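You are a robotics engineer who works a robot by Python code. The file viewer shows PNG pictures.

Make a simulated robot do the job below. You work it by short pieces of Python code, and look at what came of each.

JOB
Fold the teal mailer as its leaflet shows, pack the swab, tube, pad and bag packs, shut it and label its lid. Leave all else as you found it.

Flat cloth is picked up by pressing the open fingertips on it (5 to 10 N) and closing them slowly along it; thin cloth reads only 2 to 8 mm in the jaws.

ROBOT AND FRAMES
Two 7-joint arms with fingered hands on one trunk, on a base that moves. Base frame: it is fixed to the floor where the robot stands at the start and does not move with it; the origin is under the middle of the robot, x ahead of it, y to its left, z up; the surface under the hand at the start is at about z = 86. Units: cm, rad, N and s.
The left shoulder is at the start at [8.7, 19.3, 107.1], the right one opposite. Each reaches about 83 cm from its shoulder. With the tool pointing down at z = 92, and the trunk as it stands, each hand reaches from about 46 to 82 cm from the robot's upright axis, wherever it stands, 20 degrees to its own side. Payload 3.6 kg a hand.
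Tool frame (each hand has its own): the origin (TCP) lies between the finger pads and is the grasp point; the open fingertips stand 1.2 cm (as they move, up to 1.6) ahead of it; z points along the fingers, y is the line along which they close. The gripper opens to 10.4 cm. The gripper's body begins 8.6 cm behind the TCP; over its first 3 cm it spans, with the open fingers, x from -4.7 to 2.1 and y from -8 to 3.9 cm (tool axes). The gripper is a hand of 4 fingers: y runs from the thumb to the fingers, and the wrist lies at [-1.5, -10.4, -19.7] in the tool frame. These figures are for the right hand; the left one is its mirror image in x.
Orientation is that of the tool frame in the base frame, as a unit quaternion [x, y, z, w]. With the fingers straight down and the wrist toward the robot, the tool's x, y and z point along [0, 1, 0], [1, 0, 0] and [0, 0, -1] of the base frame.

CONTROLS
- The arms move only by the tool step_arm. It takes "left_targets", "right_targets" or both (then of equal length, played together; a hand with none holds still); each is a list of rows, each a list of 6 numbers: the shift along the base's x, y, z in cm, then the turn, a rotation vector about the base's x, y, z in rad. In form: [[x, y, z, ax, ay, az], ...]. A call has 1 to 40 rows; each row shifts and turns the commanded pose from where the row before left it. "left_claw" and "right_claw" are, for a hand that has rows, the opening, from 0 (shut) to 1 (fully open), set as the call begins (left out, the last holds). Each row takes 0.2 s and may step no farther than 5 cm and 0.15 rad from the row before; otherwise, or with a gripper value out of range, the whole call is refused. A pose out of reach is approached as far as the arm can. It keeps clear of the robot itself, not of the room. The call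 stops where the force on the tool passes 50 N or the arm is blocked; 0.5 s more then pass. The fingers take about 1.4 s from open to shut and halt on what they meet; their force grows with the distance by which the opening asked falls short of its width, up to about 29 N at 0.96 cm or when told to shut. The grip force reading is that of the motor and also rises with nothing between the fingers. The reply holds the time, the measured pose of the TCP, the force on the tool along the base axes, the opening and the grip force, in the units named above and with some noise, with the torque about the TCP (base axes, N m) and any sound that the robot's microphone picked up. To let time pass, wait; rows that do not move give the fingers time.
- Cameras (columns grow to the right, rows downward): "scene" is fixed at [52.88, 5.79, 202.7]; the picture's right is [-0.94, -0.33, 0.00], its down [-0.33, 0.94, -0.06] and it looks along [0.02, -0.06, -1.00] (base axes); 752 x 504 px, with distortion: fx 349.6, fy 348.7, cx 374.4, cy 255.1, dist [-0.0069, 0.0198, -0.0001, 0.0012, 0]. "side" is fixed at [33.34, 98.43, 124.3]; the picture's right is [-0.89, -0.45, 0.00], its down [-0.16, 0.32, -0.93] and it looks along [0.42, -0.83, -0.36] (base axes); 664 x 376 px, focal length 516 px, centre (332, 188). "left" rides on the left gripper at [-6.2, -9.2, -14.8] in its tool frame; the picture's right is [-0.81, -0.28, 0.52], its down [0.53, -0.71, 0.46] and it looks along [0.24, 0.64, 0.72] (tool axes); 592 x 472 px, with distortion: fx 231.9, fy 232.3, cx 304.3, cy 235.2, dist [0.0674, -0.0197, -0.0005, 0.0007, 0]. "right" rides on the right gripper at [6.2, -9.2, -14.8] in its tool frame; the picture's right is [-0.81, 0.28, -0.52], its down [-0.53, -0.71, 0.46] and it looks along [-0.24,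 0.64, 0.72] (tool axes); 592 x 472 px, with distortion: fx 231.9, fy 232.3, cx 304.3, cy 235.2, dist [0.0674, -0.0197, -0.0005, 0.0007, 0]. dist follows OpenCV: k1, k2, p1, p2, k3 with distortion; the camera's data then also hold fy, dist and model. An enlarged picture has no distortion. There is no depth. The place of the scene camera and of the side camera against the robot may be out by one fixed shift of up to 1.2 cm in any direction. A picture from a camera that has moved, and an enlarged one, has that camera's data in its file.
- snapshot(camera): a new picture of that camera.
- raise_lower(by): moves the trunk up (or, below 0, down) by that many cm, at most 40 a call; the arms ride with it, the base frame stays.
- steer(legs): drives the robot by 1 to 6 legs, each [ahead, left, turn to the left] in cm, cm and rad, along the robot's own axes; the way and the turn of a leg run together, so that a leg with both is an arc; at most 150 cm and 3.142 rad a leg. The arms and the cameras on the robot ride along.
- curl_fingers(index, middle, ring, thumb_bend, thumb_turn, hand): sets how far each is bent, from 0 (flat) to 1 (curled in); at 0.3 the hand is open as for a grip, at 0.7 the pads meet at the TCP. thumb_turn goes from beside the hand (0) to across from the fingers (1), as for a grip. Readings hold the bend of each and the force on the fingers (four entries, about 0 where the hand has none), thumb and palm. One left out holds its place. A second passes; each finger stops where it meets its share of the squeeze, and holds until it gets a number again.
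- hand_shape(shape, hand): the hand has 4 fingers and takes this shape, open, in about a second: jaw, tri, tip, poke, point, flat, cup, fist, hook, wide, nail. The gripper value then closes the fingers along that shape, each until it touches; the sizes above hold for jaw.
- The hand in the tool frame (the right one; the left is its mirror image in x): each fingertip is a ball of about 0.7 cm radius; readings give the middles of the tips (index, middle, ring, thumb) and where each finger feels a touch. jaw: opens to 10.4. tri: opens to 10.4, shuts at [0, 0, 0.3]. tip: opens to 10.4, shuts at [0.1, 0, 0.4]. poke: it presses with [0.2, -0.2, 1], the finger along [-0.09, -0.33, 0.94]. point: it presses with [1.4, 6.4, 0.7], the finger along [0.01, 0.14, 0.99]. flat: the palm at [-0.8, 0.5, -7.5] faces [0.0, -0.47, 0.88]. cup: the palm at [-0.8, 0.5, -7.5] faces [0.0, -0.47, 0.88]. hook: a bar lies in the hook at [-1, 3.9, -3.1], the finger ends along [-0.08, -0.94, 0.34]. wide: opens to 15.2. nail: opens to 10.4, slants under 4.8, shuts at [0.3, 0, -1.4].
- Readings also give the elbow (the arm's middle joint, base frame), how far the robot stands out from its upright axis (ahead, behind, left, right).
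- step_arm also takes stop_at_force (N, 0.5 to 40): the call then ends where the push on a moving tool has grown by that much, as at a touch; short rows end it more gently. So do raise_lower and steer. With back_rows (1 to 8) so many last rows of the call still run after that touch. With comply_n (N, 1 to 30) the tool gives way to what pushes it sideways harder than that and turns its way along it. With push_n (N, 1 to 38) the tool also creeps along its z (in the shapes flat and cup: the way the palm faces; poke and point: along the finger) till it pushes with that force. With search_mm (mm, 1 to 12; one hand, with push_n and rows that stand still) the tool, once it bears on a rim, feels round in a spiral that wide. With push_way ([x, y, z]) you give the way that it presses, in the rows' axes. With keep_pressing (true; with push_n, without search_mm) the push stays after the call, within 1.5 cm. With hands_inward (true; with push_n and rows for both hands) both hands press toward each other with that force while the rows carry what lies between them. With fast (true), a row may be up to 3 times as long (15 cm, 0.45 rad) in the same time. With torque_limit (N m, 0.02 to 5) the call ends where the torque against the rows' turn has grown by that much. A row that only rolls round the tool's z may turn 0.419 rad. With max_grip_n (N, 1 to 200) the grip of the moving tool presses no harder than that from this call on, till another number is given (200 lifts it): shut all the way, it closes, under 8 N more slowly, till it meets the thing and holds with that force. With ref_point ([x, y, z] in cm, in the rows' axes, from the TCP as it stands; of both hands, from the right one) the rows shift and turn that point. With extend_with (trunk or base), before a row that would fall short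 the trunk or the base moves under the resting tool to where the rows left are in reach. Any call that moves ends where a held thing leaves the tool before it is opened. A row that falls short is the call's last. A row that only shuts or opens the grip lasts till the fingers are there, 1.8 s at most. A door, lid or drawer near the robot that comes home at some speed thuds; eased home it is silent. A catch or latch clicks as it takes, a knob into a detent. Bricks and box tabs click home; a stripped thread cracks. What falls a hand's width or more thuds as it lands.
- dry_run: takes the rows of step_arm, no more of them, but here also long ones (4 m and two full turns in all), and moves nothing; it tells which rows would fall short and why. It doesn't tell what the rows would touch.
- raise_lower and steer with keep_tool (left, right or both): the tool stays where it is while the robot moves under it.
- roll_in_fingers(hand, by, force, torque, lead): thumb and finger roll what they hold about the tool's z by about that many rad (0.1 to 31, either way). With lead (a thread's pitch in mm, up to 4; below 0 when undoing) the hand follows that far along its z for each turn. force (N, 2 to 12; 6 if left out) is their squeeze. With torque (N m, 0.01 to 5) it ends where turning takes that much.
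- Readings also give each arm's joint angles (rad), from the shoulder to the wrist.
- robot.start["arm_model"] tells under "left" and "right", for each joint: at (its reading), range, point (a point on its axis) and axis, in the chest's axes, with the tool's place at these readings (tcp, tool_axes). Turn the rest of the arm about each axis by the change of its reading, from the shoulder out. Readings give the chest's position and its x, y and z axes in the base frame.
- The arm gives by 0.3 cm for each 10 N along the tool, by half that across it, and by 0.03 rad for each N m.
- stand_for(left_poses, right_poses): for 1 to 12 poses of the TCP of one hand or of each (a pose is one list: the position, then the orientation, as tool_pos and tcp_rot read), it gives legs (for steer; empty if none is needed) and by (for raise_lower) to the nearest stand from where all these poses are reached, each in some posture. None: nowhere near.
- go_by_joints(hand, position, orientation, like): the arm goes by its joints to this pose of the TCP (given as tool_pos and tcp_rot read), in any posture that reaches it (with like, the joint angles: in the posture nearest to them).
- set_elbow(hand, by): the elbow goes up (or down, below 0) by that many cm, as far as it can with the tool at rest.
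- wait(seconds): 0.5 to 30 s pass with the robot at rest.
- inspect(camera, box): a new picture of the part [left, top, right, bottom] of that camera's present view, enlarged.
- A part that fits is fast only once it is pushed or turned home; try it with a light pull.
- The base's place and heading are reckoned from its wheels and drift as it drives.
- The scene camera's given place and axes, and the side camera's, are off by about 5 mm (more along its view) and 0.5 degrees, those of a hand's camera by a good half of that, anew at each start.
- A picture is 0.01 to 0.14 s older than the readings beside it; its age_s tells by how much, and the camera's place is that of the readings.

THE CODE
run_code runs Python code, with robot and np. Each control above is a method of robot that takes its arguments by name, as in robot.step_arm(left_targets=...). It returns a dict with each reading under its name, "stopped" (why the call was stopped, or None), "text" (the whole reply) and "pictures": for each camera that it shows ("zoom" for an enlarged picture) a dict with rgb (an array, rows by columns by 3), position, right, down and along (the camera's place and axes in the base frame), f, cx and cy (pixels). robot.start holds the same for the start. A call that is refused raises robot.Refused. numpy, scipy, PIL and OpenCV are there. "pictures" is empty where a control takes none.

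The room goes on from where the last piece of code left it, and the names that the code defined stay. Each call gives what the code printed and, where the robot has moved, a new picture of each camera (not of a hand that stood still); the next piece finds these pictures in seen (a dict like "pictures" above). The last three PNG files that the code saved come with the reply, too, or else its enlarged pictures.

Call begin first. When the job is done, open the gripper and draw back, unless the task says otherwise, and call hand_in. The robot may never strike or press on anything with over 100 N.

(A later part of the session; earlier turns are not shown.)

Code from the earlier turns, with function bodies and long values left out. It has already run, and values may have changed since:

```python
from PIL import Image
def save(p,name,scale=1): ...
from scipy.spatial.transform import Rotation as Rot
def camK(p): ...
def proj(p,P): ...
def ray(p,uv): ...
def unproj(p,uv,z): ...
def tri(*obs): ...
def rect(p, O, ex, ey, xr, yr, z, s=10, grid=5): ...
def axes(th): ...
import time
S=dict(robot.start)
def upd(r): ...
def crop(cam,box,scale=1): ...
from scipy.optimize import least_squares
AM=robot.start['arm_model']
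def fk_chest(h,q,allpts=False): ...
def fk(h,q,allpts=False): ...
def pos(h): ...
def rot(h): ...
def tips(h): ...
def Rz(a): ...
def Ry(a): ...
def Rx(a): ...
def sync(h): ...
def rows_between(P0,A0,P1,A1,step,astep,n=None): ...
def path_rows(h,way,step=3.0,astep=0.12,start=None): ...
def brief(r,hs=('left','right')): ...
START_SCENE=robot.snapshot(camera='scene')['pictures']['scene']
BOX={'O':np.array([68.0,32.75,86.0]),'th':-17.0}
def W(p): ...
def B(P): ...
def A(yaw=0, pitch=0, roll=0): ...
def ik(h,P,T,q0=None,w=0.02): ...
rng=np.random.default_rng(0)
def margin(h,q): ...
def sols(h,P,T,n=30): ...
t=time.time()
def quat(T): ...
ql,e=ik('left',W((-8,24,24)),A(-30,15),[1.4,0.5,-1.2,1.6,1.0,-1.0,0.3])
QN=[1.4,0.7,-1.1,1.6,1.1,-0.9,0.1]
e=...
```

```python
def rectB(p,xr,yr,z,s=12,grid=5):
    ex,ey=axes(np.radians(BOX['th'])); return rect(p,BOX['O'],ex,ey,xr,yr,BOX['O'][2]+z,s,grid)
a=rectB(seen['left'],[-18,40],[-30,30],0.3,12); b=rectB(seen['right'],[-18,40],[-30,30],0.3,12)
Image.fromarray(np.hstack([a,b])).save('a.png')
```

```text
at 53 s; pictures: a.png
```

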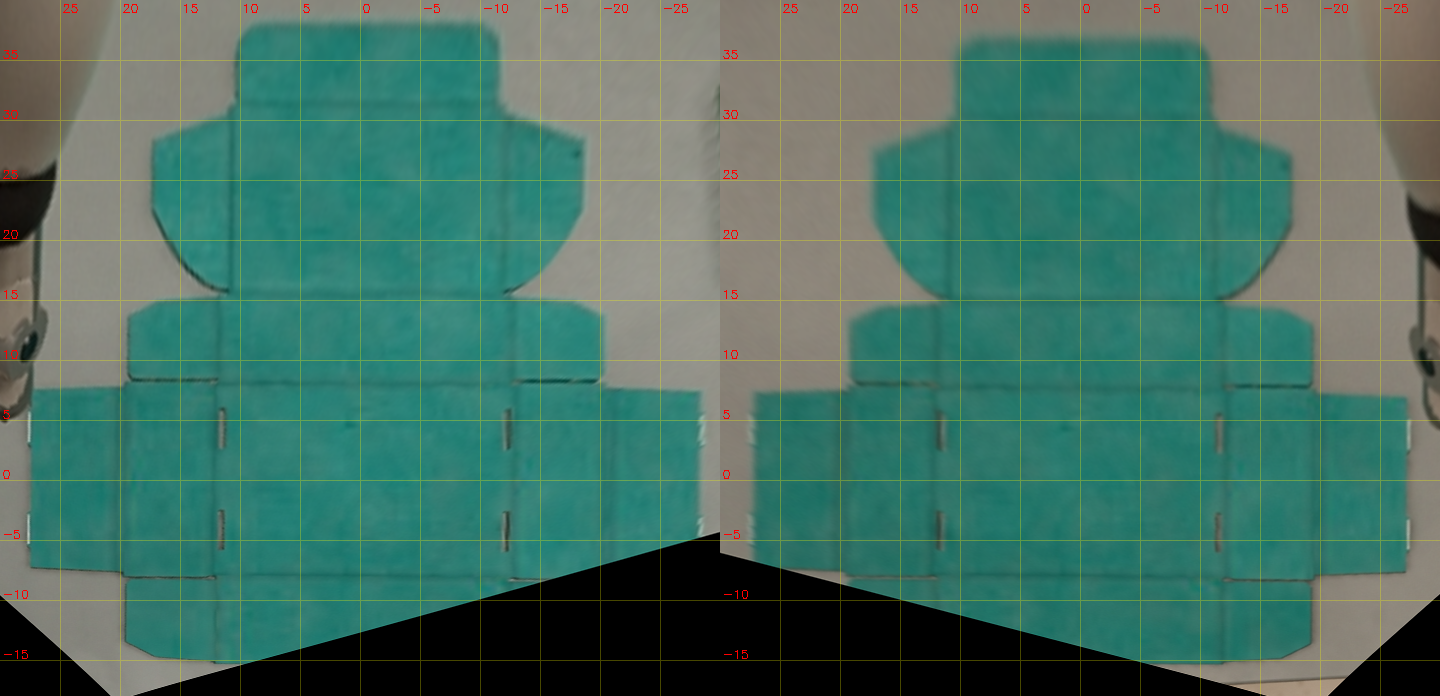

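```python
def tipoff(h,i): return np.array(S[h+'_fingertips'][i],float)
def run(h,rows,**kw):
    r=None
    for i in range(0,len(rows),40):
        r=upd(robot.step_arm(**{h+'_targets':rows[i:i+40]},**kw))
        if r['stopped']: break
    return r
def check(h,rows):
    out=[]
    if len(rows)>40:
        k=int(np.ceil(len(rows)/40)); rr=[]
        for i in range(0,len(rows),k):
            seg=np.array(rows[i:i+k]); Rm=Rot.identity()
            for s_ in seg: Rm=Rot.from_rotvec(s_[3:])*Rm
            rr.append([float(x) for x in list(seg[:,:3].sum(0))+list(Rm.as_rotvec())])
        rows=rr
    t=robot.dry_run(**{h+'_targets':rows})['text'].split('\n')[0]
    return t
def mv(h,way,off=(0,0,0),step=2.5,astep=0.1,claw=None,chk=True,quiet=False,**kw):
    # way: list of (box point, orientation or None) for the tool-frame point off
    T=rot(h); w=[]
    for p,a in way:
        T=T if a is None else a
        w.append((W(p)-T@np.array(off,float),T))
    rows=path_rows(h,w,step,astep)
    if chk:
        t=check(h,rows)
        if 'every row' not in t: print('NOT RUN:',t); raise RuntimeError('reach')
    if claw is not None: kw[h+'_claw']=claw
    r=run(h,rows,**kw)
    if not quiet: rep(h,r,off)
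    return r
def rep(h,r=None,off=(0,0,0)):
    print(' ',h,'pt',B(pos(h)+rot(h)@np.array(off,float)).round(2),'F',(np.array(S[h+'_wrist_force'])@Rz(BOX['th'])).round(1),'ff',S[h+'_finger forces'],'w',S[h+'_width'], ('STOP: '+str(r['stopped'])) if r and r['stopped'] else '')
    if r:
        for l in r['text'].split('\n'):
            if any(k in l for k in('sound','hear','click','thud','short')): print('   !!',l)
def dm(h,d,step=0.5,claw=None,quiet=False,**kw):
    d=Rz(BOX['th'])@np.array(d,float); n=max(1,int(np.ceil(np.linalg.norm(d)/step)))
    if claw is not None: kw[h+'_claw']=claw
    r=run(h,[[float(x) for x in d/n]+[0,0,0]]*n,**kw)
    if not quiet: rep(h,r)
    return r
def hold(h,n=3,claw=None,**kw):
    if claw is not None: kw[h+'_claw']=claw
    return run(h,[[0]*6]*n,**kw)
r=upd(robot.raise_lower(by=-7)); print(r['chest position'])
r=upd(robot.hand_shape(shape='poke',hand='right')); hold('right',4); print(S['right_fingertips'])
o=tipoff('right',0)
mv('right',[((1,-4,4),A(60,15))],off=o)
r=dm('right',(0,0,-4),step=0.25,stop_at_force=3); print(B(tips('right')).round(2)); print(r['text'])
```

```text
[16.43, 45.16, 115.14]
[[0.24, -0.05, 0.35], [-0.9, -0.35, -4.64], [-2.49, -0.67, -5.48], [0.62, -0.29, -4.09]]
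  right pt [ 0.95 -4.01  4.  ] F [ 1.2 -0.2 -0.1] ff [0.0, 0.0, 0.1, 0.0, 0.0, 0.0] w 0.03 
  right pt [ 1.12 -4.17  1.29] F [-0.3  0.3  0.1] ff [0.4, 0.0, 0.0, 0.0, 0.0, 0.0] w 0.03 STOP: stopped in row 15 (right hand): the force on the tool changed by as much as was asked; the commanded pose now lies on the row's line, as far along as the tool got
[[ 0.92 -3.9   0.96]
 [ 1.15 -5.95  5.68]
 [ 2.27 -7.2   6.4 ]
 [-0.07 -5.01  5.17]]
time_s: 65.6
left_tool_pos: [71.26, 56.84, 104.93]
left_tcp_rot: [0.922, 0.364, 0.047, 0.122]
left_wrist_force: [-0.2, 0.1, 0.3]
left_torque: [-0.02, 0.02, -0.02]
left_width: 9.67
left_gripper_force: 0.0
left_shape: jaw
left_bend: [0.31, 0.3, 0.3, 0.33, 0.98]
left_finger forces: [0.1, 0.0, 0.0, 0.0, 0.0, 0.1]
left_fingertips: [[-0.57, 5.85, 0.26], [1.06, 5.9, 0.38], [2.73, 5.92, -0.04], [0.04, -5.97, 0.22]]
left_joint angles: [1.382, 1.084, -0.4, 1.902, 1.379, -1.241, 0.035]
left_elbow: [43.91, 85.71, 106.05]
right_tool_pos: [67.85, 28.44, 87.29]
right_tcp_rot: [0.396, 0.909, 0.119, 0.049]
right_wrist_force: [-0.2, 0.4, 0.1]
right_torque: [0.0, 0.01, 0.05]
right_width: 0.03
right_gripper_force: 0.0
right_shape: poke
right_bend: [0.7, 0.93, 0.95, 1.0, 1.0]
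right_finger forces: [0.4, 0.0, 0.0, 0.0, 0.0, 0.0]
right_fingertips: [[0.3, 0.04, 0.35], [-0.9, -0.35, -4.64], [-2.49, -0.67, -5.48], [0.62, -0.29, -4.09]]
right_touch: [[0.41, 0.36, 1.09], -, -, -]
right_joint angles: [1.374, 0.489, -0.787, 1.55, 1.206, -1.016, -0.365]
right_elbow: [31.5, 7.43, 97.19]
right joints allow a turn about the tool's z of: [2.094, -1.571]
trunk travel left (down, up): [-37.5, 16.1]
robot x, y, heading: [10.97, 46.74, -0.276]
stands out: [64.3, 26.6, 54.0, 40.0]
chest position: [16.45, 45.16, 115.14]
chest axes: [[0.833, -0.2343, -0.5011], [0.2708, 0.9626, 0.0], [0.4824, -0.1357, 0.8654]]
stopped in row 15 (right hand): the force on the tool changed by as much as was asked; the commanded pose now lies on the row's line, as far along as the tool got
at 66 s; pictures: scene, right, left, side
```

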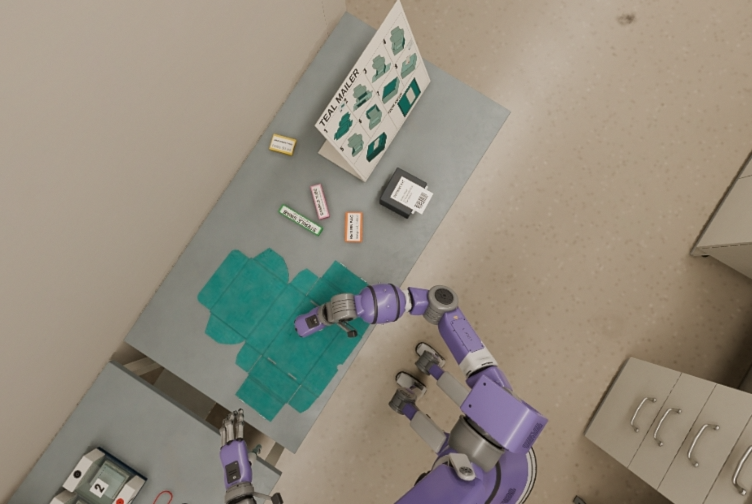

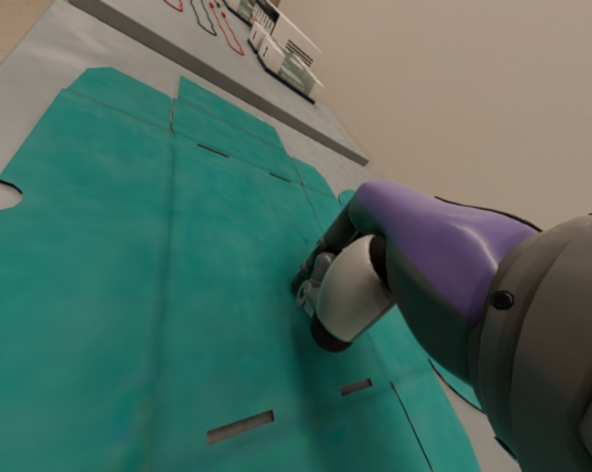

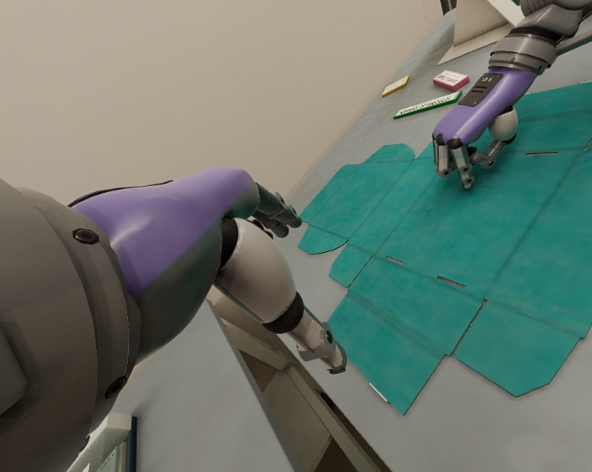

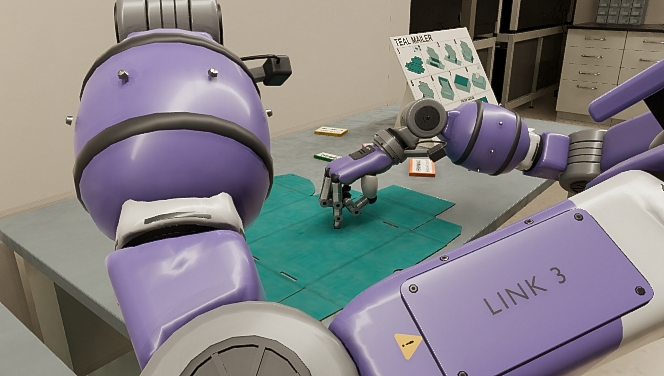

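```python
r=upd(robot.set_elbow(hand='right',by=12)); print(r['right_elbow'],r['right_joint angles'])
for i in range(3):
    dm('right',(0,0,-0.15),quiet=True); r=hold('right',3); rep('right',r); print(S['right_fingertips'][0])
r=upd(robot.hand_shape(shape='nail',hand='left')); hold('left',6,claw=0.6); print(S['left_fingertips'],S['left_bend'])
r=upd(robot.curl_fingers(index=0.05,middle=0.05,ring=0.05,hand='left')); hold('left',4); print(S['left_fingertips'],S['left_bend'])
ot=tipoff('left',3)
mv('left',[((-16.3,9,10),A(-15,15)),((-16.3,9,2.5),None)],off=ot)
r=upd(robot.set_elbow(hand='left',by=15)); print(r['left_elbow'],r['left_joint angles'])
```

```text
[33.02, 2.57, 108.16] [1.887, 0.668, -1.59, 1.552, 1.618, -0.529, -0.265]
  right pt [ 1.02 -4.2   1.38] F [-1.  -0.6  3.9] ff [3.7, 0.0, 0.0, 0.0, 0.0, 0.1] w 0.03 
[0.2, 0.06, 0.33]
  right pt [ 1.06 -4.16  1.39] F [-0.4 -0.2  5.2] ff [5.1, 0.1, 0.0, 0.1, 0.1, 0.0] w 0.03 
[0.18, 0.13, 0.34]
  right pt [ 1.21 -4.    1.21] F [1.9 2.  5.1] ff [4.0, 0.1, 0.0, 0.0, 0.0, 0.0] w 0.03 
[0.28, -0.31, 0.2]
[[-0.03, 3.79, -0.27], [0.91, -0.37, -4.72], [2.53, -0.7, -5.51], [0.0, -4.0, -0.44]] [0.49, 0.93, 0.95, 0.38, 1.0]
[[-1.15, 9.12, -1.89], [1.0, 6.55, -0.57], [2.97, 5.65, -1.07], [-0.05, -4.04, -0.38]] [0.05, 0.27, 0.34, 0.38, 0.99]
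  left pt [-16.39   8.94   2.4 ] F [ 0.6  0.7 -0.2] ff [0.1, 0.0, 0.0, 0.0, 0.1, 0.1] w 11.68 
[48.1, 81.65, 110.79] [1.929, 0.993, -1.761, 2.429, 0.344, -1.178, 1.445]
at 84 s; pictures: scene, left, side
```

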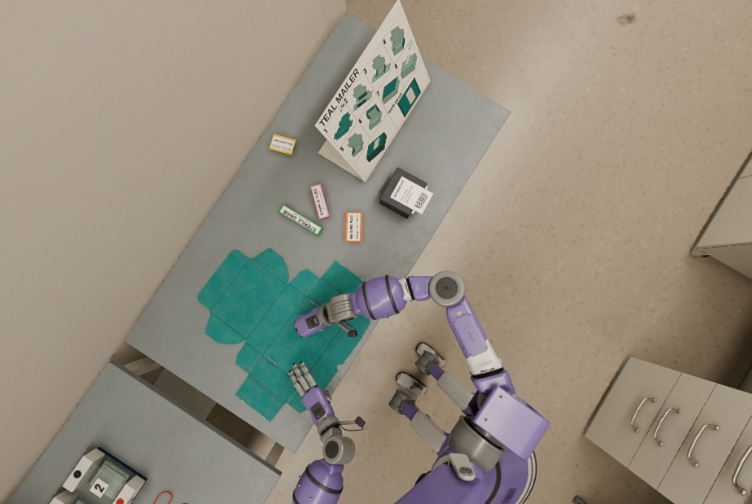

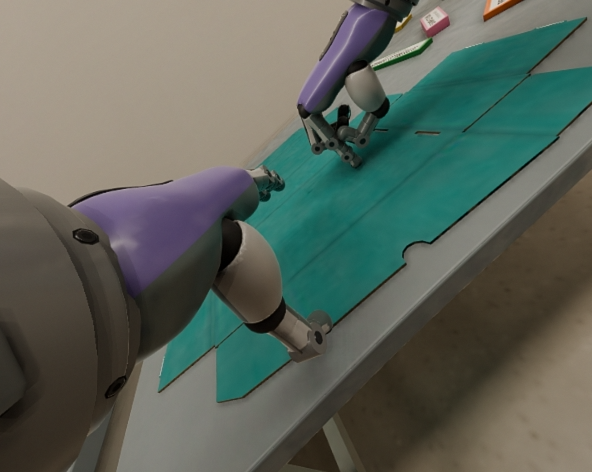

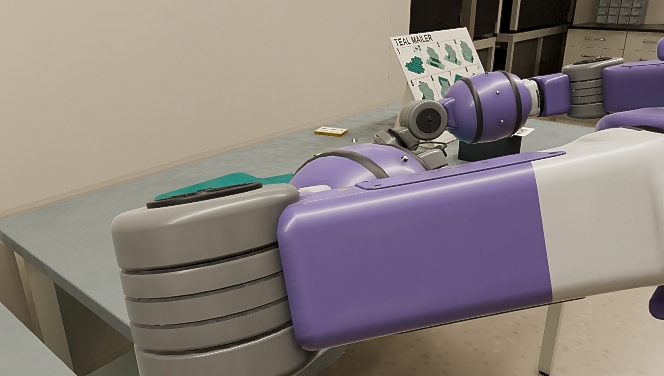

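```python
def zoomat(cam,Pb,half=40,name=None,scale=1):
    p=robot.snapshot(camera=cam)['pictures'][cam]; u,v=proj(p,W(Pb))[0]
    h,w=p['rgb'].shape[:2]; hw=half*w/h
    u=float(np.clip(u,hw,w-hw)); v=float(np.clip(v,half,h-half))
    z=robot.inspect(camera=cam,box=[int(u-hw),int(v-half),int(u+hw),int(v+half)])['pictures']['zoom']
    if name: save(z,name,scale)
    return z
def tiprep(h,i): 
    print('   tip',B(tips(h)[i]).round(2),'F',(np.array(S[h+'_wrist_force'])@Rz(BOX['th'])).round(1),'ff',S[h+'_finger forces'])
r=dm('left',(0,0,-2.2),step=0.15,stop_at_force=2); tiprep('left',3); print(S.get('left_touch'))
r=dm('left',(0,0,-0.1)); r=hold('left',3); tiprep('left',3)
z1=zoomat('left',(-15.5,9,0.3),40)
for i in range(5):
    r=dm('left',(0.3,0,0),step=0.15,quiet=True); tiprep('left',3)
z2=zoomat('left',(-15.5,9,0.3),40)
Image.fromarray(np.hstack([z1['rgb'],z2['rgb']]).astype(np.uint8)).save('a.png'); rep('right')
```

```text
left pt [-12.48   8.12   1.61] F [ 0.2  0.4 -0.6] ff [0.0, 0.0, 0.0, 0.0, 0.2, 0.0] w 11.63 STOP: stopped in row 13 (left hand): the force on the tool changed by as much as was asked; the commanded pose now lies on the row's line, as far along as the tool got
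   tip [-16.23   9.15   1.02] F [ 0.2  0.4 -0.6] ff [0.0, 0.0, 0.0, 0.0, 0.2, 0.0]
None
  left pt [-12.49   8.06   1.55] F [-0.   1.   3.3] ff [0.1, 0.0, 0.0, 0.1, 3.5, 0.1] w 11.57 
   tip [-16.2    9.03   0.91] F [-0.3  0.4  3.7] ff [0.1, 0.0, 0.0, 0.0, 3.3, 0.1]
   tip [-15.73   9.12   0.98] F [-0.7  1.5  3.4] ff [0.0, 0.0, 0.0, 0.1, 2.9, 0.1]
   tip [-15.68   9.19   0.75] F [-1.3  0.9  3.5] ff [0.0, 0.1, 0.1, 0.0, 2.9, 0.0]
   tip [-15.48   9.08   1.06] F [-2.4 -0.5  5.5] ff [0.0, 0.0, 0.0, 0.0, 5.3, 0.0]
   tip [-15.22   9.28   1.03] F [-3.4  1.4  5.4] ff [0.0, 0.0, 0.0, 0.1, 5.8, 0.0]
   tip [-15.1    9.14   1.16] F [-3.5  0.8  3.3] ff [0.0, 0.0, 0.0, 0.1, 4.7, 0.0]
  right pt [ 0.99 -4.15  1.27] F [ 0.4 -1.2  3.1] ff [2.6, 0.0, 0.0, 0.1, 0.0, 0.1] w 0.03
at 94 s; pictures: scene, left, side, a.png
```

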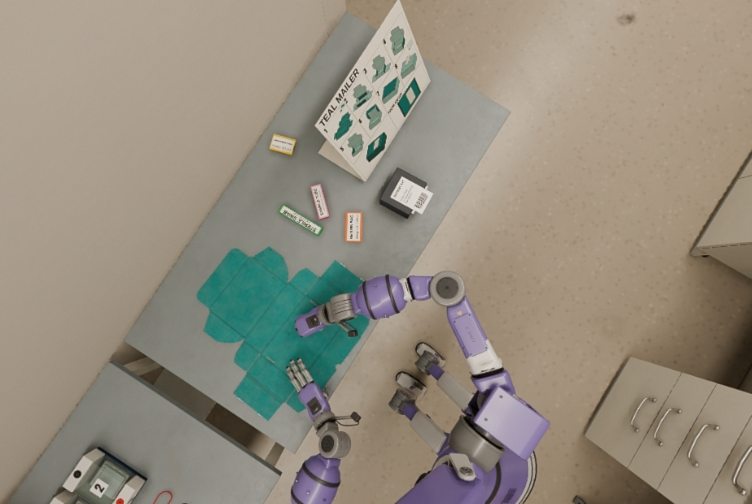

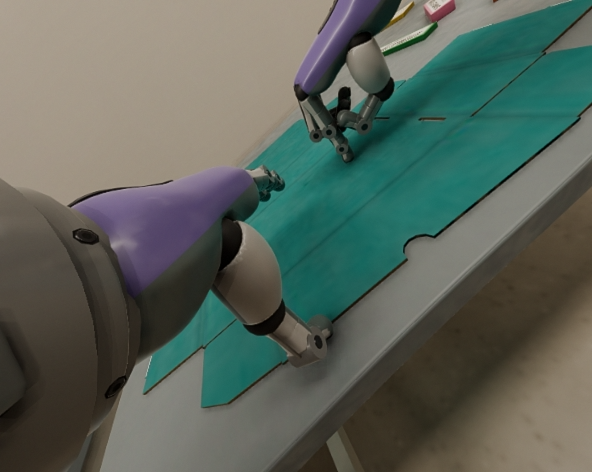

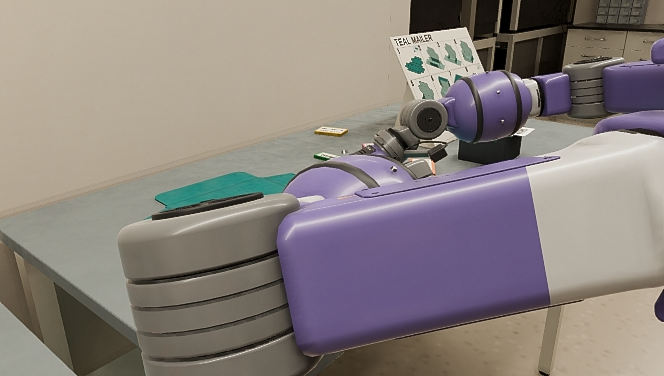

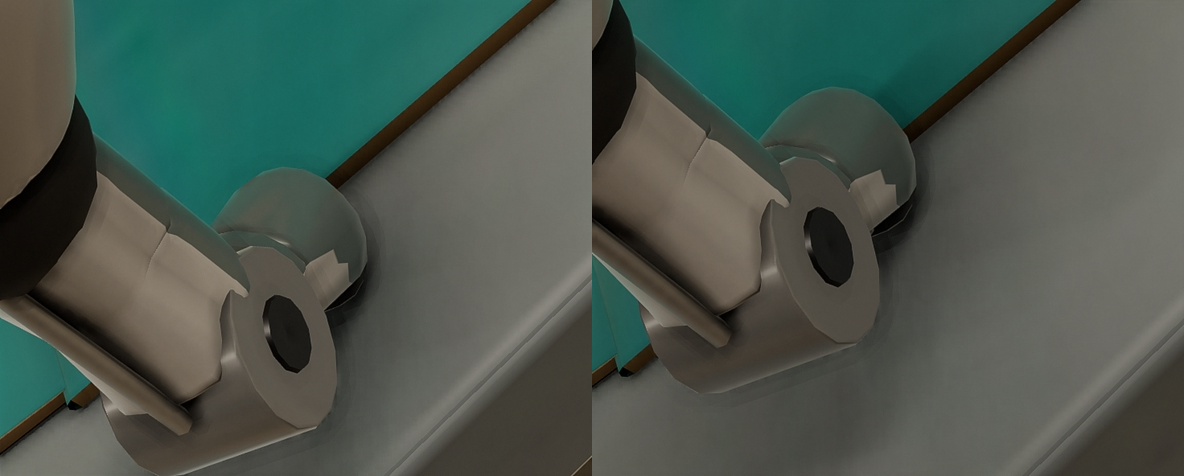

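```python
dm('right',(0,0,-0.3),quiet=True); r=hold('right',3); tiprep('right',0); print(S['right_fingertips'][0])
ims=[]
for i in range(4):
    r=dm('left',(0.1,0,0.35),step=0.15,quiet=True); tiprep('left',3)
    if i in(1,3): ims.append(zoomat('left',(-15.,8,0.3),50)['rgb'])
Image.fromarray(np.hstack(ims).astype(np.uint8)).save('a.png')
```

```text
tip [ 1.07 -3.91  0.96] F [0.4 0.2 4.7] ff [5.1, 0.1, 0.0, 0.1, 0.1, 0.1]
[0.17, 0.1, 0.32]
   tip [-14.9    9.08   0.9 ] F [-1.7  1.1 -0.4] ff [0.0, 0.0, 0.1, 0.1, 2.0, 0.0]
   tip [-14.62   9.06   1.54] F [ 0.8  0.1 -0.3] ff [0.0, 0.0, 0.1, 0.0, 0.0, 0.0]
   tip [-14.49   9.09   1.84] F [-0.7  0.4  0.2] ff [0.1, 0.1, 0.0, 0.1, 0.0, 0.0]
   tip [-14.43   9.15   2.21] F [ 0.4  0.1 -0.1] ff [0.0, 0.0, 0.0, 0.0, 0.1, 0.1]
at 99 s; pictures: scene, left, side, a.png
```

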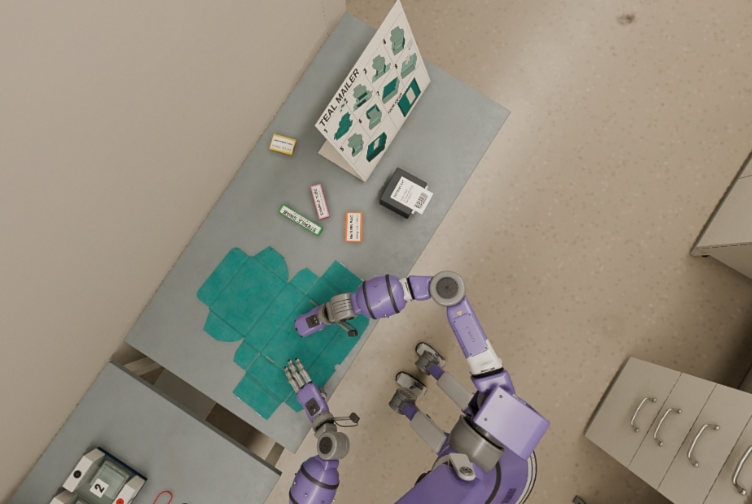

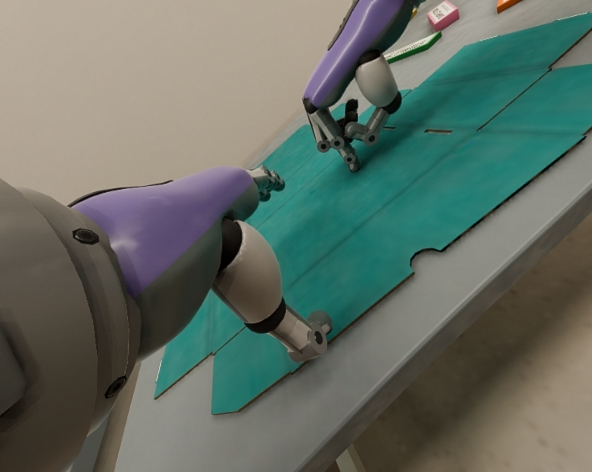

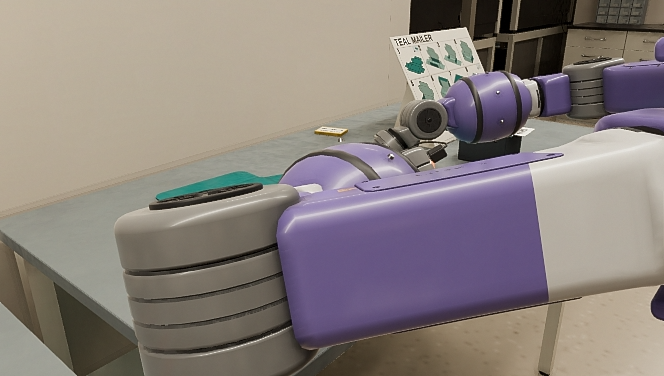

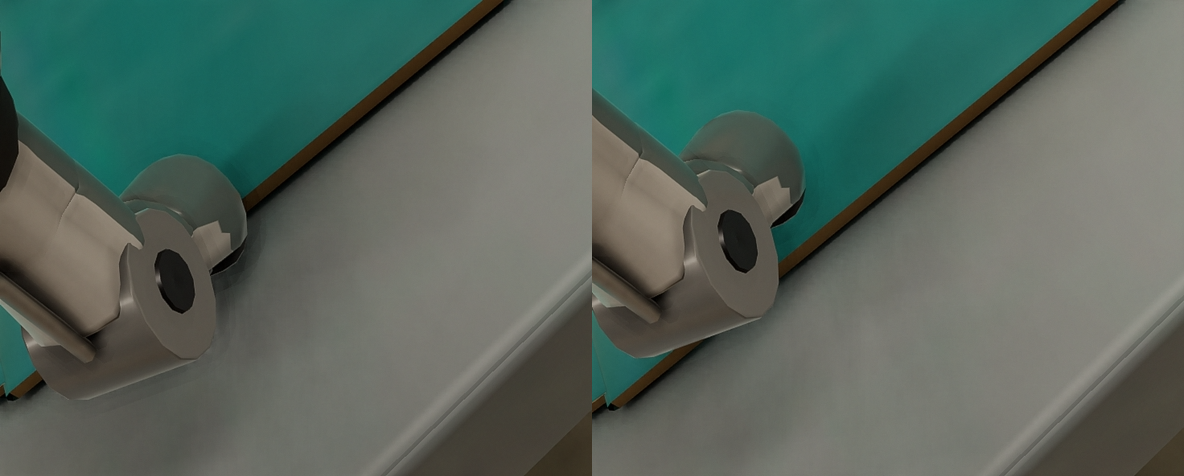

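```python
dm('left',(0,0,6),step=1.5); dm('right',(0,0,6),step=1.5)
r=upd(robot.hand_shape(shape='poke',hand='left')); hold('left',4)
def mv2(wl,wr,offl=(0,0,0),offr=(0,0,0),step=2.5,astep=0.1,chk=True,quiet=False,**kw):
    rows={'left':[],'right':[]}; cur={h:(pos(h),rot(h)) for h in rows}
    for (pl,al),(pr,ar) in zip(wl,wr):
        nxt={}
        for h,p,a,off in(('left',pl,al,offl),('right',pr,ar,offr)):
            T=cur[h][1] if a is None else a
            nxt[h]=((W(p)-T@np.array(off,float)) if p is not None else cur[h][0],T)
        n=max(len(rows_between(*cur[h],*nxt[h],step,astep)) for h in rows)
        for h in rows: rows[h]+=[[float(x) for x in r_] for r_ in rows_between(*cur[h],*nxt[h],step,astep,n)]
        cur=nxt
    if chk and len(rows['left'])<=40:
        t=robot.dry_run(left_targets=rows['left'],right_targets=rows['right'])['text'].split('\n')[0]
        if 'every row' not in t: print('NOT RUN:',t); raise RuntimeError('reach')
    for i in range(0,len(rows['left']),40):
        r=upd(robot.step_arm(left_targets=rows['left'][i:i+40],right_targets=rows['right'][i:i+40],**kw))
        if r['stopped']: break
    if not quiet: rep('left',r,offl); rep('right',None,offr)
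    return r
def dm2(dl,dr,step=0.5,quiet=False,**kw):
    dl=Rz(BOX['th'])@np.array(dl,float); dr=Rz(BOX['th'])@np.array(dr,float)
    n=max(1,int(np.ceil(max(np.linalg.norm(dl),np.linalg.norm(dr))/step)))
    r=upd(robot.step_arm(left_targets=[[float(x) for x in dl/n]+[0,0,0]]*n,right_targets=[[float(x) for x in dr/n]+[0,0,0]]*n,**kw))
    if not quiet: rep('left',r); rep('right')
    return r
mv2([((-6,24,16),A(-30,15))],[((-6,-24,16),A(30,15))])
r=upd(robot.steer(legs=[[-8,0,0.045]])); print(r['stopped'],r['robot x, y, heading'])
def top(xr=(-22,42),yr=(-32,32),z=0.25,s=15,name='a.png',grid=5):
    p0=START_SCENE
    uv=proj(p0,[W((x,y,z)) for x in xr for y in yr])
    box=[int(max(0,uv[:,0].min())),int(max(0,uv[:,1].min())),int(min(752,uv[:,0].max())),int(min(504,uv[:,1].max()))]
    p=robot.inspect(camera='scene',box=box)['pictures']['zoom']
    im=rectB(p,xr,yr,z,s,grid)
    if name: Image.fromarray(im).save(name)
    return p,im
p,im=top(xr=(-25,42),yr=(-45,38),s=13)
```

```text
left pt [-10.69   8.11   8.99] F [-0.7 -0.4  0.8] ff [0.0, 0.0, 0.0, 0.0, 0.0, 0.0] w 11.65 
  right pt [ 1.09 -4.37  6.91] F [-1.2  0.1  0.9] ff [0.0, 0.1, 0.0, 0.0, 0.0, 0.0] w 0.03 
  left pt [-5.82 24.02 16.1 ] F [-0.5 -0.1 -0.6] ff [0.0, 0.0, 0.0, 0.1, 0.1, 0.0] w 0.0 
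  right pt [ -6.09 -23.94  16.18] F [-0.   0.7  0.2] ff [0.0, 0.0, 0.1, 0.0, 0.1, 0.0] w 0.03 
None [3.21, 48.95, -0.23]
at 108 s; pictures: scene, right, left, side, a.png
```

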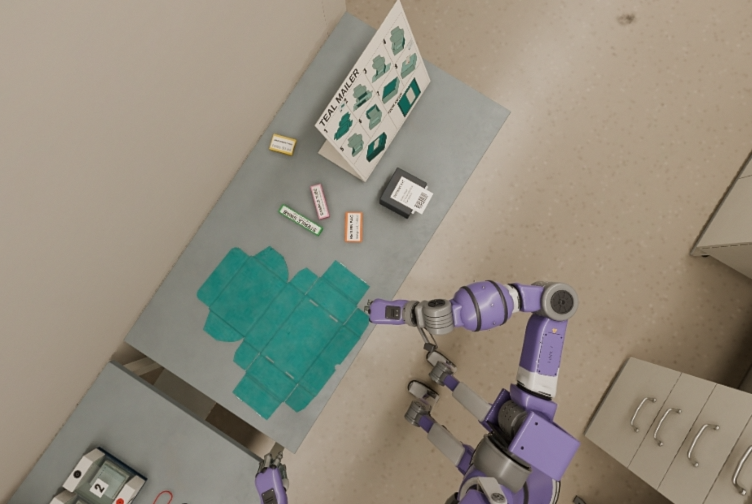

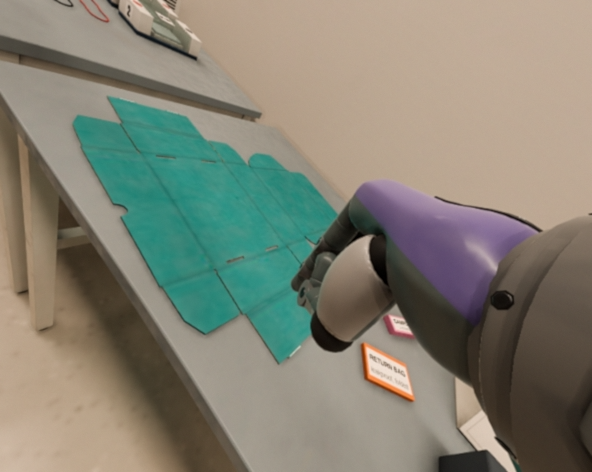

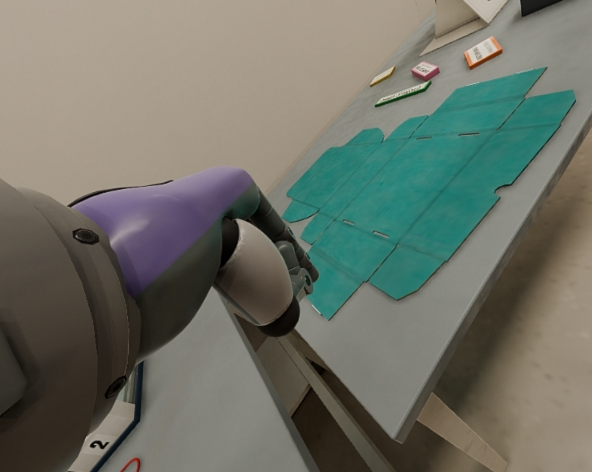

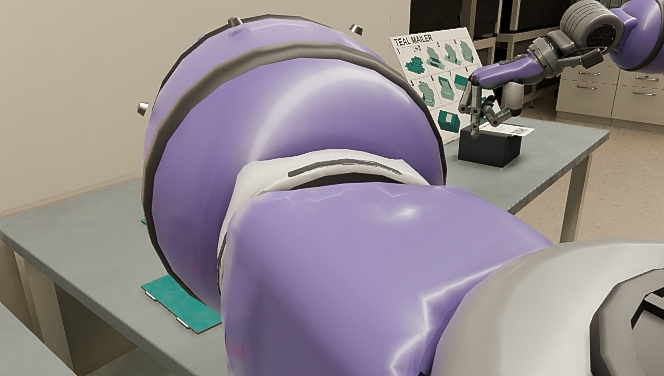

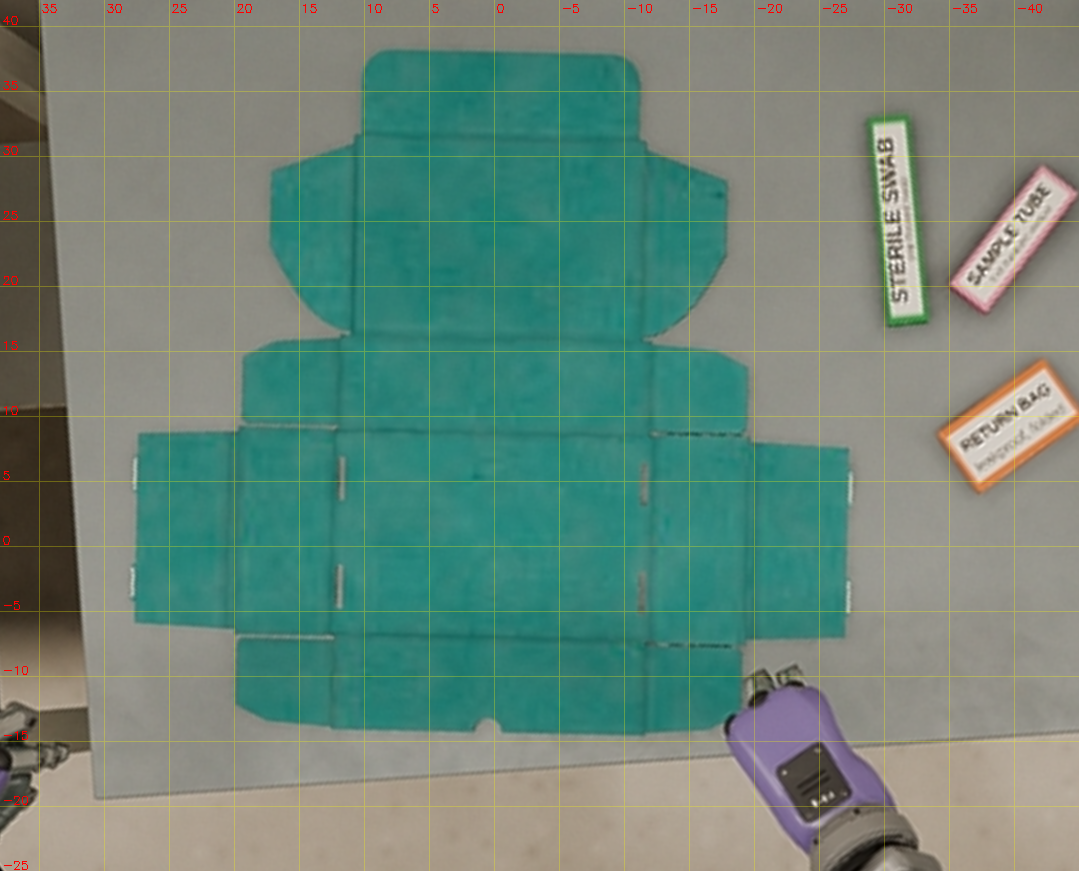

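```python
cur={'O':W((0.85,0.25,0)),'th':-18.2}; tgt={'O':W((-11.55,-0.8,0)),'th':-13.15}
print(tgt)
BOX.update(cur)
ol=tipoff('left',0); orr=tipoff('right',0); print(ol,orr)
mv2([((3,9,8),A(-20,15)),((3,9,1.8),None)],[((3,-9,8),A(20,15)),((3,-9,1.8),None)],ol,orr)
for h in('left','right'):
    dm(h,(0,0,-1.5),step=0.15,stop_at_force=3,quiet=True); tiprep(h,0)
dm2((0,0,-0.35),(0,0,-0.35)); hold('left',3); tiprep('left',0); tiprep('right',0); print(S['left_fingertips'][0],S['right_fingertips'][0])
```

```text
{'O': array([56.7207827 , 35.36184938, 86.        ]), 'th': -13.15}
[-0.27  0.01  0.33] [0.19 0.08 0.33]
  left pt [3.14 8.99 1.88] F [0.4 0.7 0.3] ff [0.0, 0.1, 0.0, 0.1, 0.0, 0.1] w 0.0 
  right pt [ 2.99 -8.95  1.79] F [-0.3  0.5  0.1] ff [0.0, 0.0, 0.1, 0.1, 0.0, 0.1] w 0.03 
   tip [3.07 9.07 1.03] F [-0.9  0.2  0.9] ff [0.8, 0.0, 0.0, 0.0, 0.0, 0.1]
   tip [ 2.9  -8.92  1.02] F [ 0.7 -0.2 -0.6] ff [0.4, 0.1, 0.1, 0.0, 0.0, 0.0]
  left pt [2.97 9.06 1.19] F [-0.1 -0.3  4.8] ff [5.2, 0.0, 0.0, 0.1, 0.1, 0.0] w 0.0 
  right pt [ 2.84 -9.14  1.3 ] F [-0.8  0.3  3.2] ff [4.1, 0.0, 0.0, 0.0, 0.1, 0.1] w 0.03 
   tip [2.9 8.9 1. ] F [-2.   0.3  5.1] ff [5.4, 0.0, 0.1, 0.0, 0.1, 0.0]
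   tip [ 2.91 -8.9   1.  ] F [0.1 0.7 4. ] ff [4.3, 0.1, 0.0, 0.0, 0.0, 0.0]
[-0.18, -0.03, 0.24] [0.19, 0.08, 0.33]
at 117 s; pictures: scene, right, left, side
```

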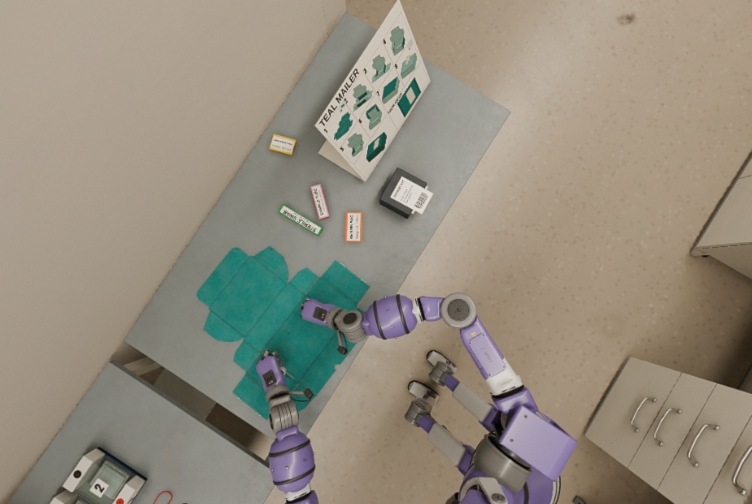

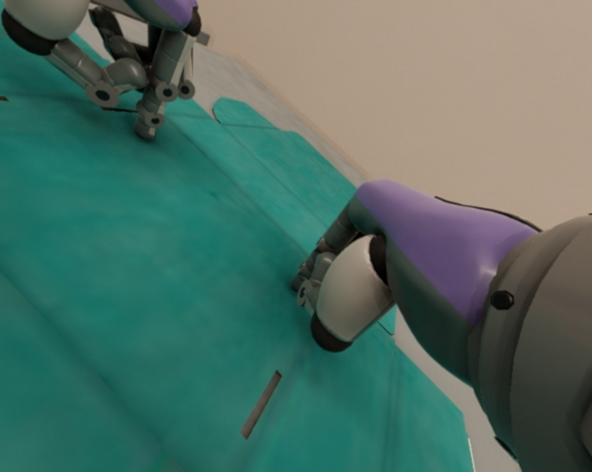

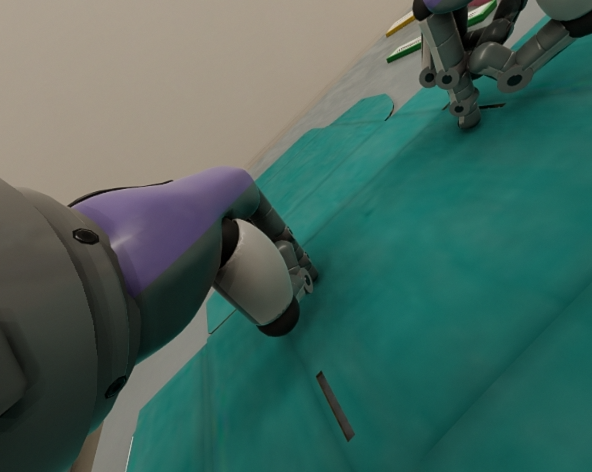

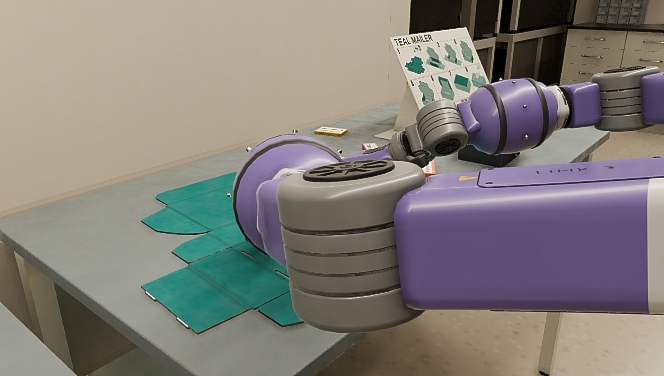

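```python
def Wf(fr,p): return fr['O']+Rz(fr['th'])@np.array(p,float)
DL=(Wf(tgt,(3,9,0))-Wf(cur,(3,9,0)))@Rz(BOX['th']); DR=(Wf(tgt,(3,-9,0))-Wf(cur,(3,-9,0)))@Rz(BOX['th']); print(DL,DR)
dm2(DL/3,DR/3,step=0.4)
p,im=top(xr=(-25,42),yr=(-38,38),s=12)
```

```text
[-13.17916163  -1.08031621   0.        ] [-11.59471067  -1.01044491   0.        ]
  left pt [-1.3   8.78  1.1 ] F [ 2.  -0.6  4.5] ff [4.3, 0.0, 0.0, 0.0, 0.0, 0.1] w 0.0 
  right pt [-0.91 -9.56  1.17] F [-0.1  0.6  5.7] ff [5.8, 0.0, 0.0, 0.0, 0.0, 0.1] w 0.03
at 120 s; pictures: scene, right, left, side, a.png
```

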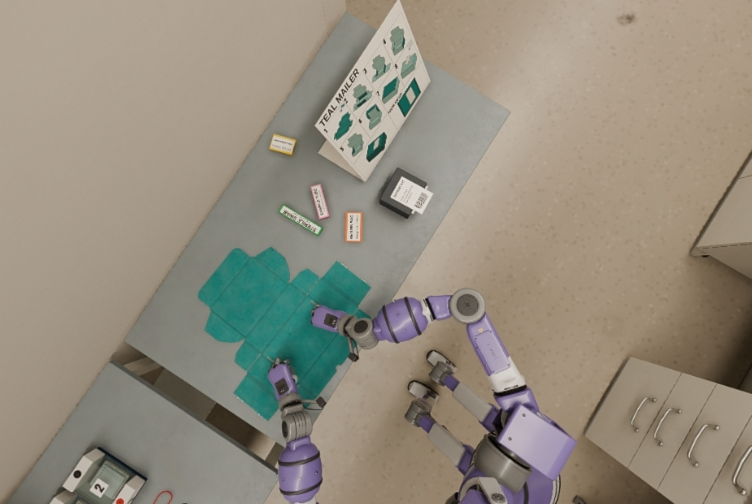

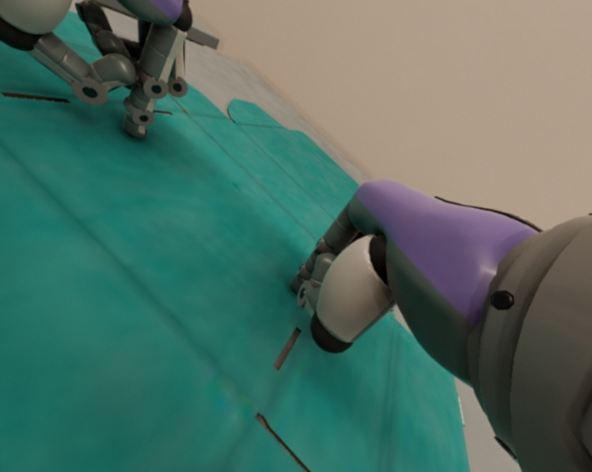

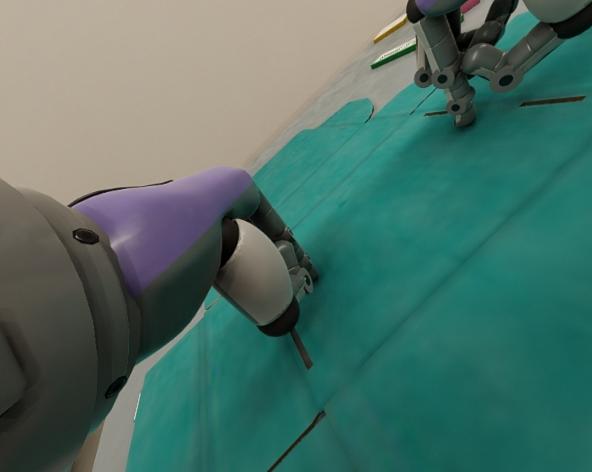

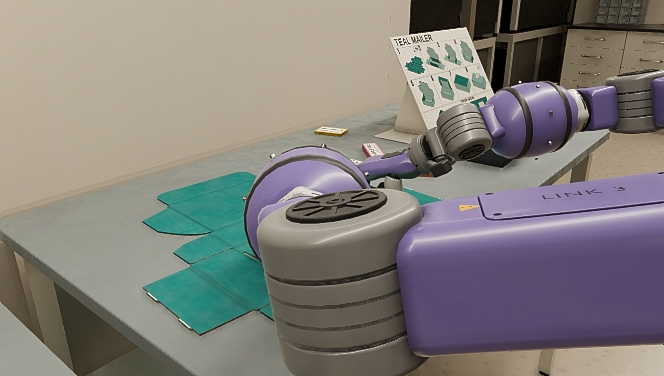

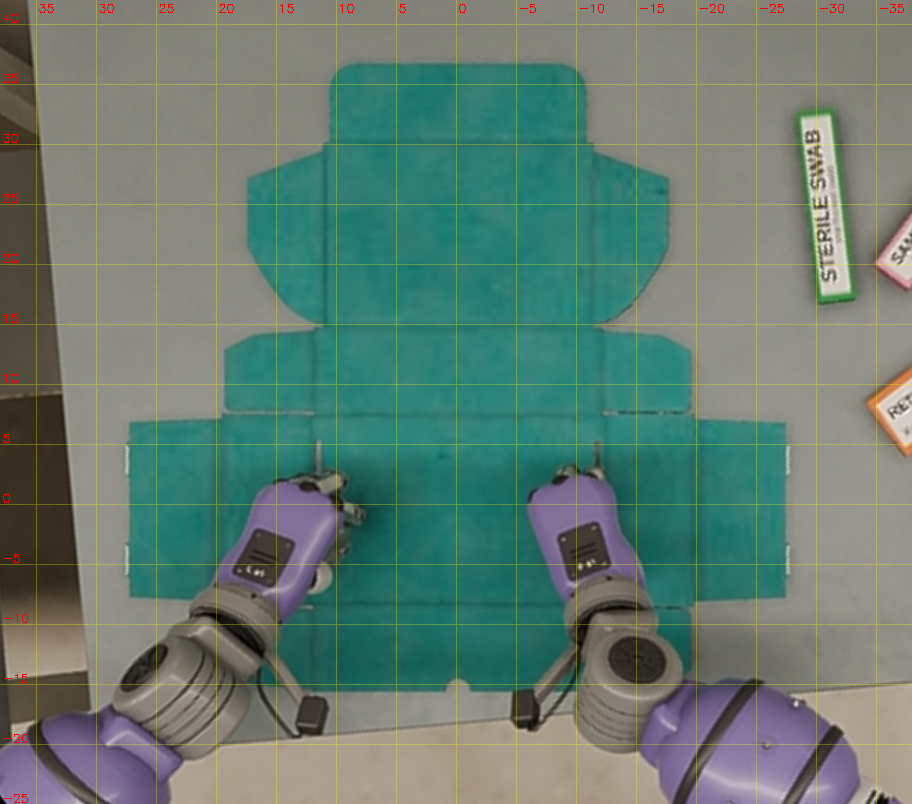

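```python
dm2((0,0,5),(0,0,5),step=1.5,quiet=True)
cur={'O':W((-0.6,-0.1,0)),'th':-18.2}; BOX.update(cur)
upd(robot.hand_shape(shape='jaw',hand='left')); upd(robot.hand_shape(shape='jaw',hand='right'))
upd(robot.step_arm(left_targets=[[0]*6]*6,right_targets=[[0]*6]*6,left_claw=1.0,right_claw=1.0))
mv2([((3,9,6),A(-20,0)),((3,9,2.2),None)],[((3,-9,6),A(20,0)),((3,-9,2.2),None)])
for h in('left','right'):
    dm(h,(0,0,-1.5),step=0.15,stop_at_force=3,quiet=True); print(B(tips(h)).round(2)[:,2])
dm2((0,0,-0.3),(0,0,-0.3)); hold('left',3); rep('left'); rep('right')
DL=(Wf(tgt,(3,9,0))-Wf(cur,(3,9,0)))@Rz(BOX['th']); DR=(Wf(tgt,(3,-9,0))-Wf(cur,(3,-9,0)))@Rz(BOX['th']); print(DL,DR)
def slide2(DL,DR,dth,n):
    dl=Rz(BOX['th'])@np.array(DL,float)/n; dr=Rz(BOX['th'])@np.array(DR,float)/n; a=np.radians(dth)/n
    r=upd(robot.step_arm(left_targets=[[float(x) for x in dl]+[0,0,a]]*n,right_targets=[[float(x) for x in dr]+[0,0,a]]*n)); rep('left',r); rep('right')
slide2(DL/3,DR/3,5.05/3,10)
p,im=top(xr=(-25,42),yr=(-38,38),s=12)
```

```text
left pt [2.98 9.22 1.85] F [ 0.2  0.2 -0.2] ff [0.0, 0.0, 0.0, 0.0, 0.0, 0.0] w 9.78 
  right pt [ 3.02 -9.11  2.22] F [-0.2  0.3 -0.2] ff [0.0, 0.0, 0.0, 0.0, 0.0, 0.0] w 9.73 
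[1.18 0.99 1.34 1.32]
[1.17 1.08 1.49 1.31]
  left pt [2.94 9.11 1.5 ] F [-0.1  1.   3.2] ff [0.0, 3.4, 0.0, 0.0, 0.0, 0.1] w 9.74 
  right pt [ 2.8  -9.02  1.4 ] F [-2.3 -0.4  5.3] ff [0.0, 4.9, 0.0, 0.0, 0.1, 0.1] w 9.75 
  left pt [2.93 9.08 1.52] F [-0.4  0.2  3. ] ff [0.0, 3.5, 0.0, 0.1, 0.1, 0.1] w 9.83 
  right pt [ 2.8  -9.03  1.37] F [-1.2 -1.   4.6] ff [0.0, 4.8, 0.0, 0.0, 0.0, 0.0] w 9.74 
[-12.57916163  -0.98031621   0.        ] [-10.99471067  -0.91044491   0.        ]
  left pt [-1.02  8.91  1.43] F [0.8 1.  3.7] ff [0.1, 4.4, 0.0, 0.1, 0.0, 0.0] w 9.83 
  right pt [-0.7  -9.31  1.36] F [2.5 0.4 4.6] ff [0.1, 4.7, 0.0, 0.0, 0.0, 0.0] w 9.76
at 135 s; pictures: scene, right, left, side, a.png
```

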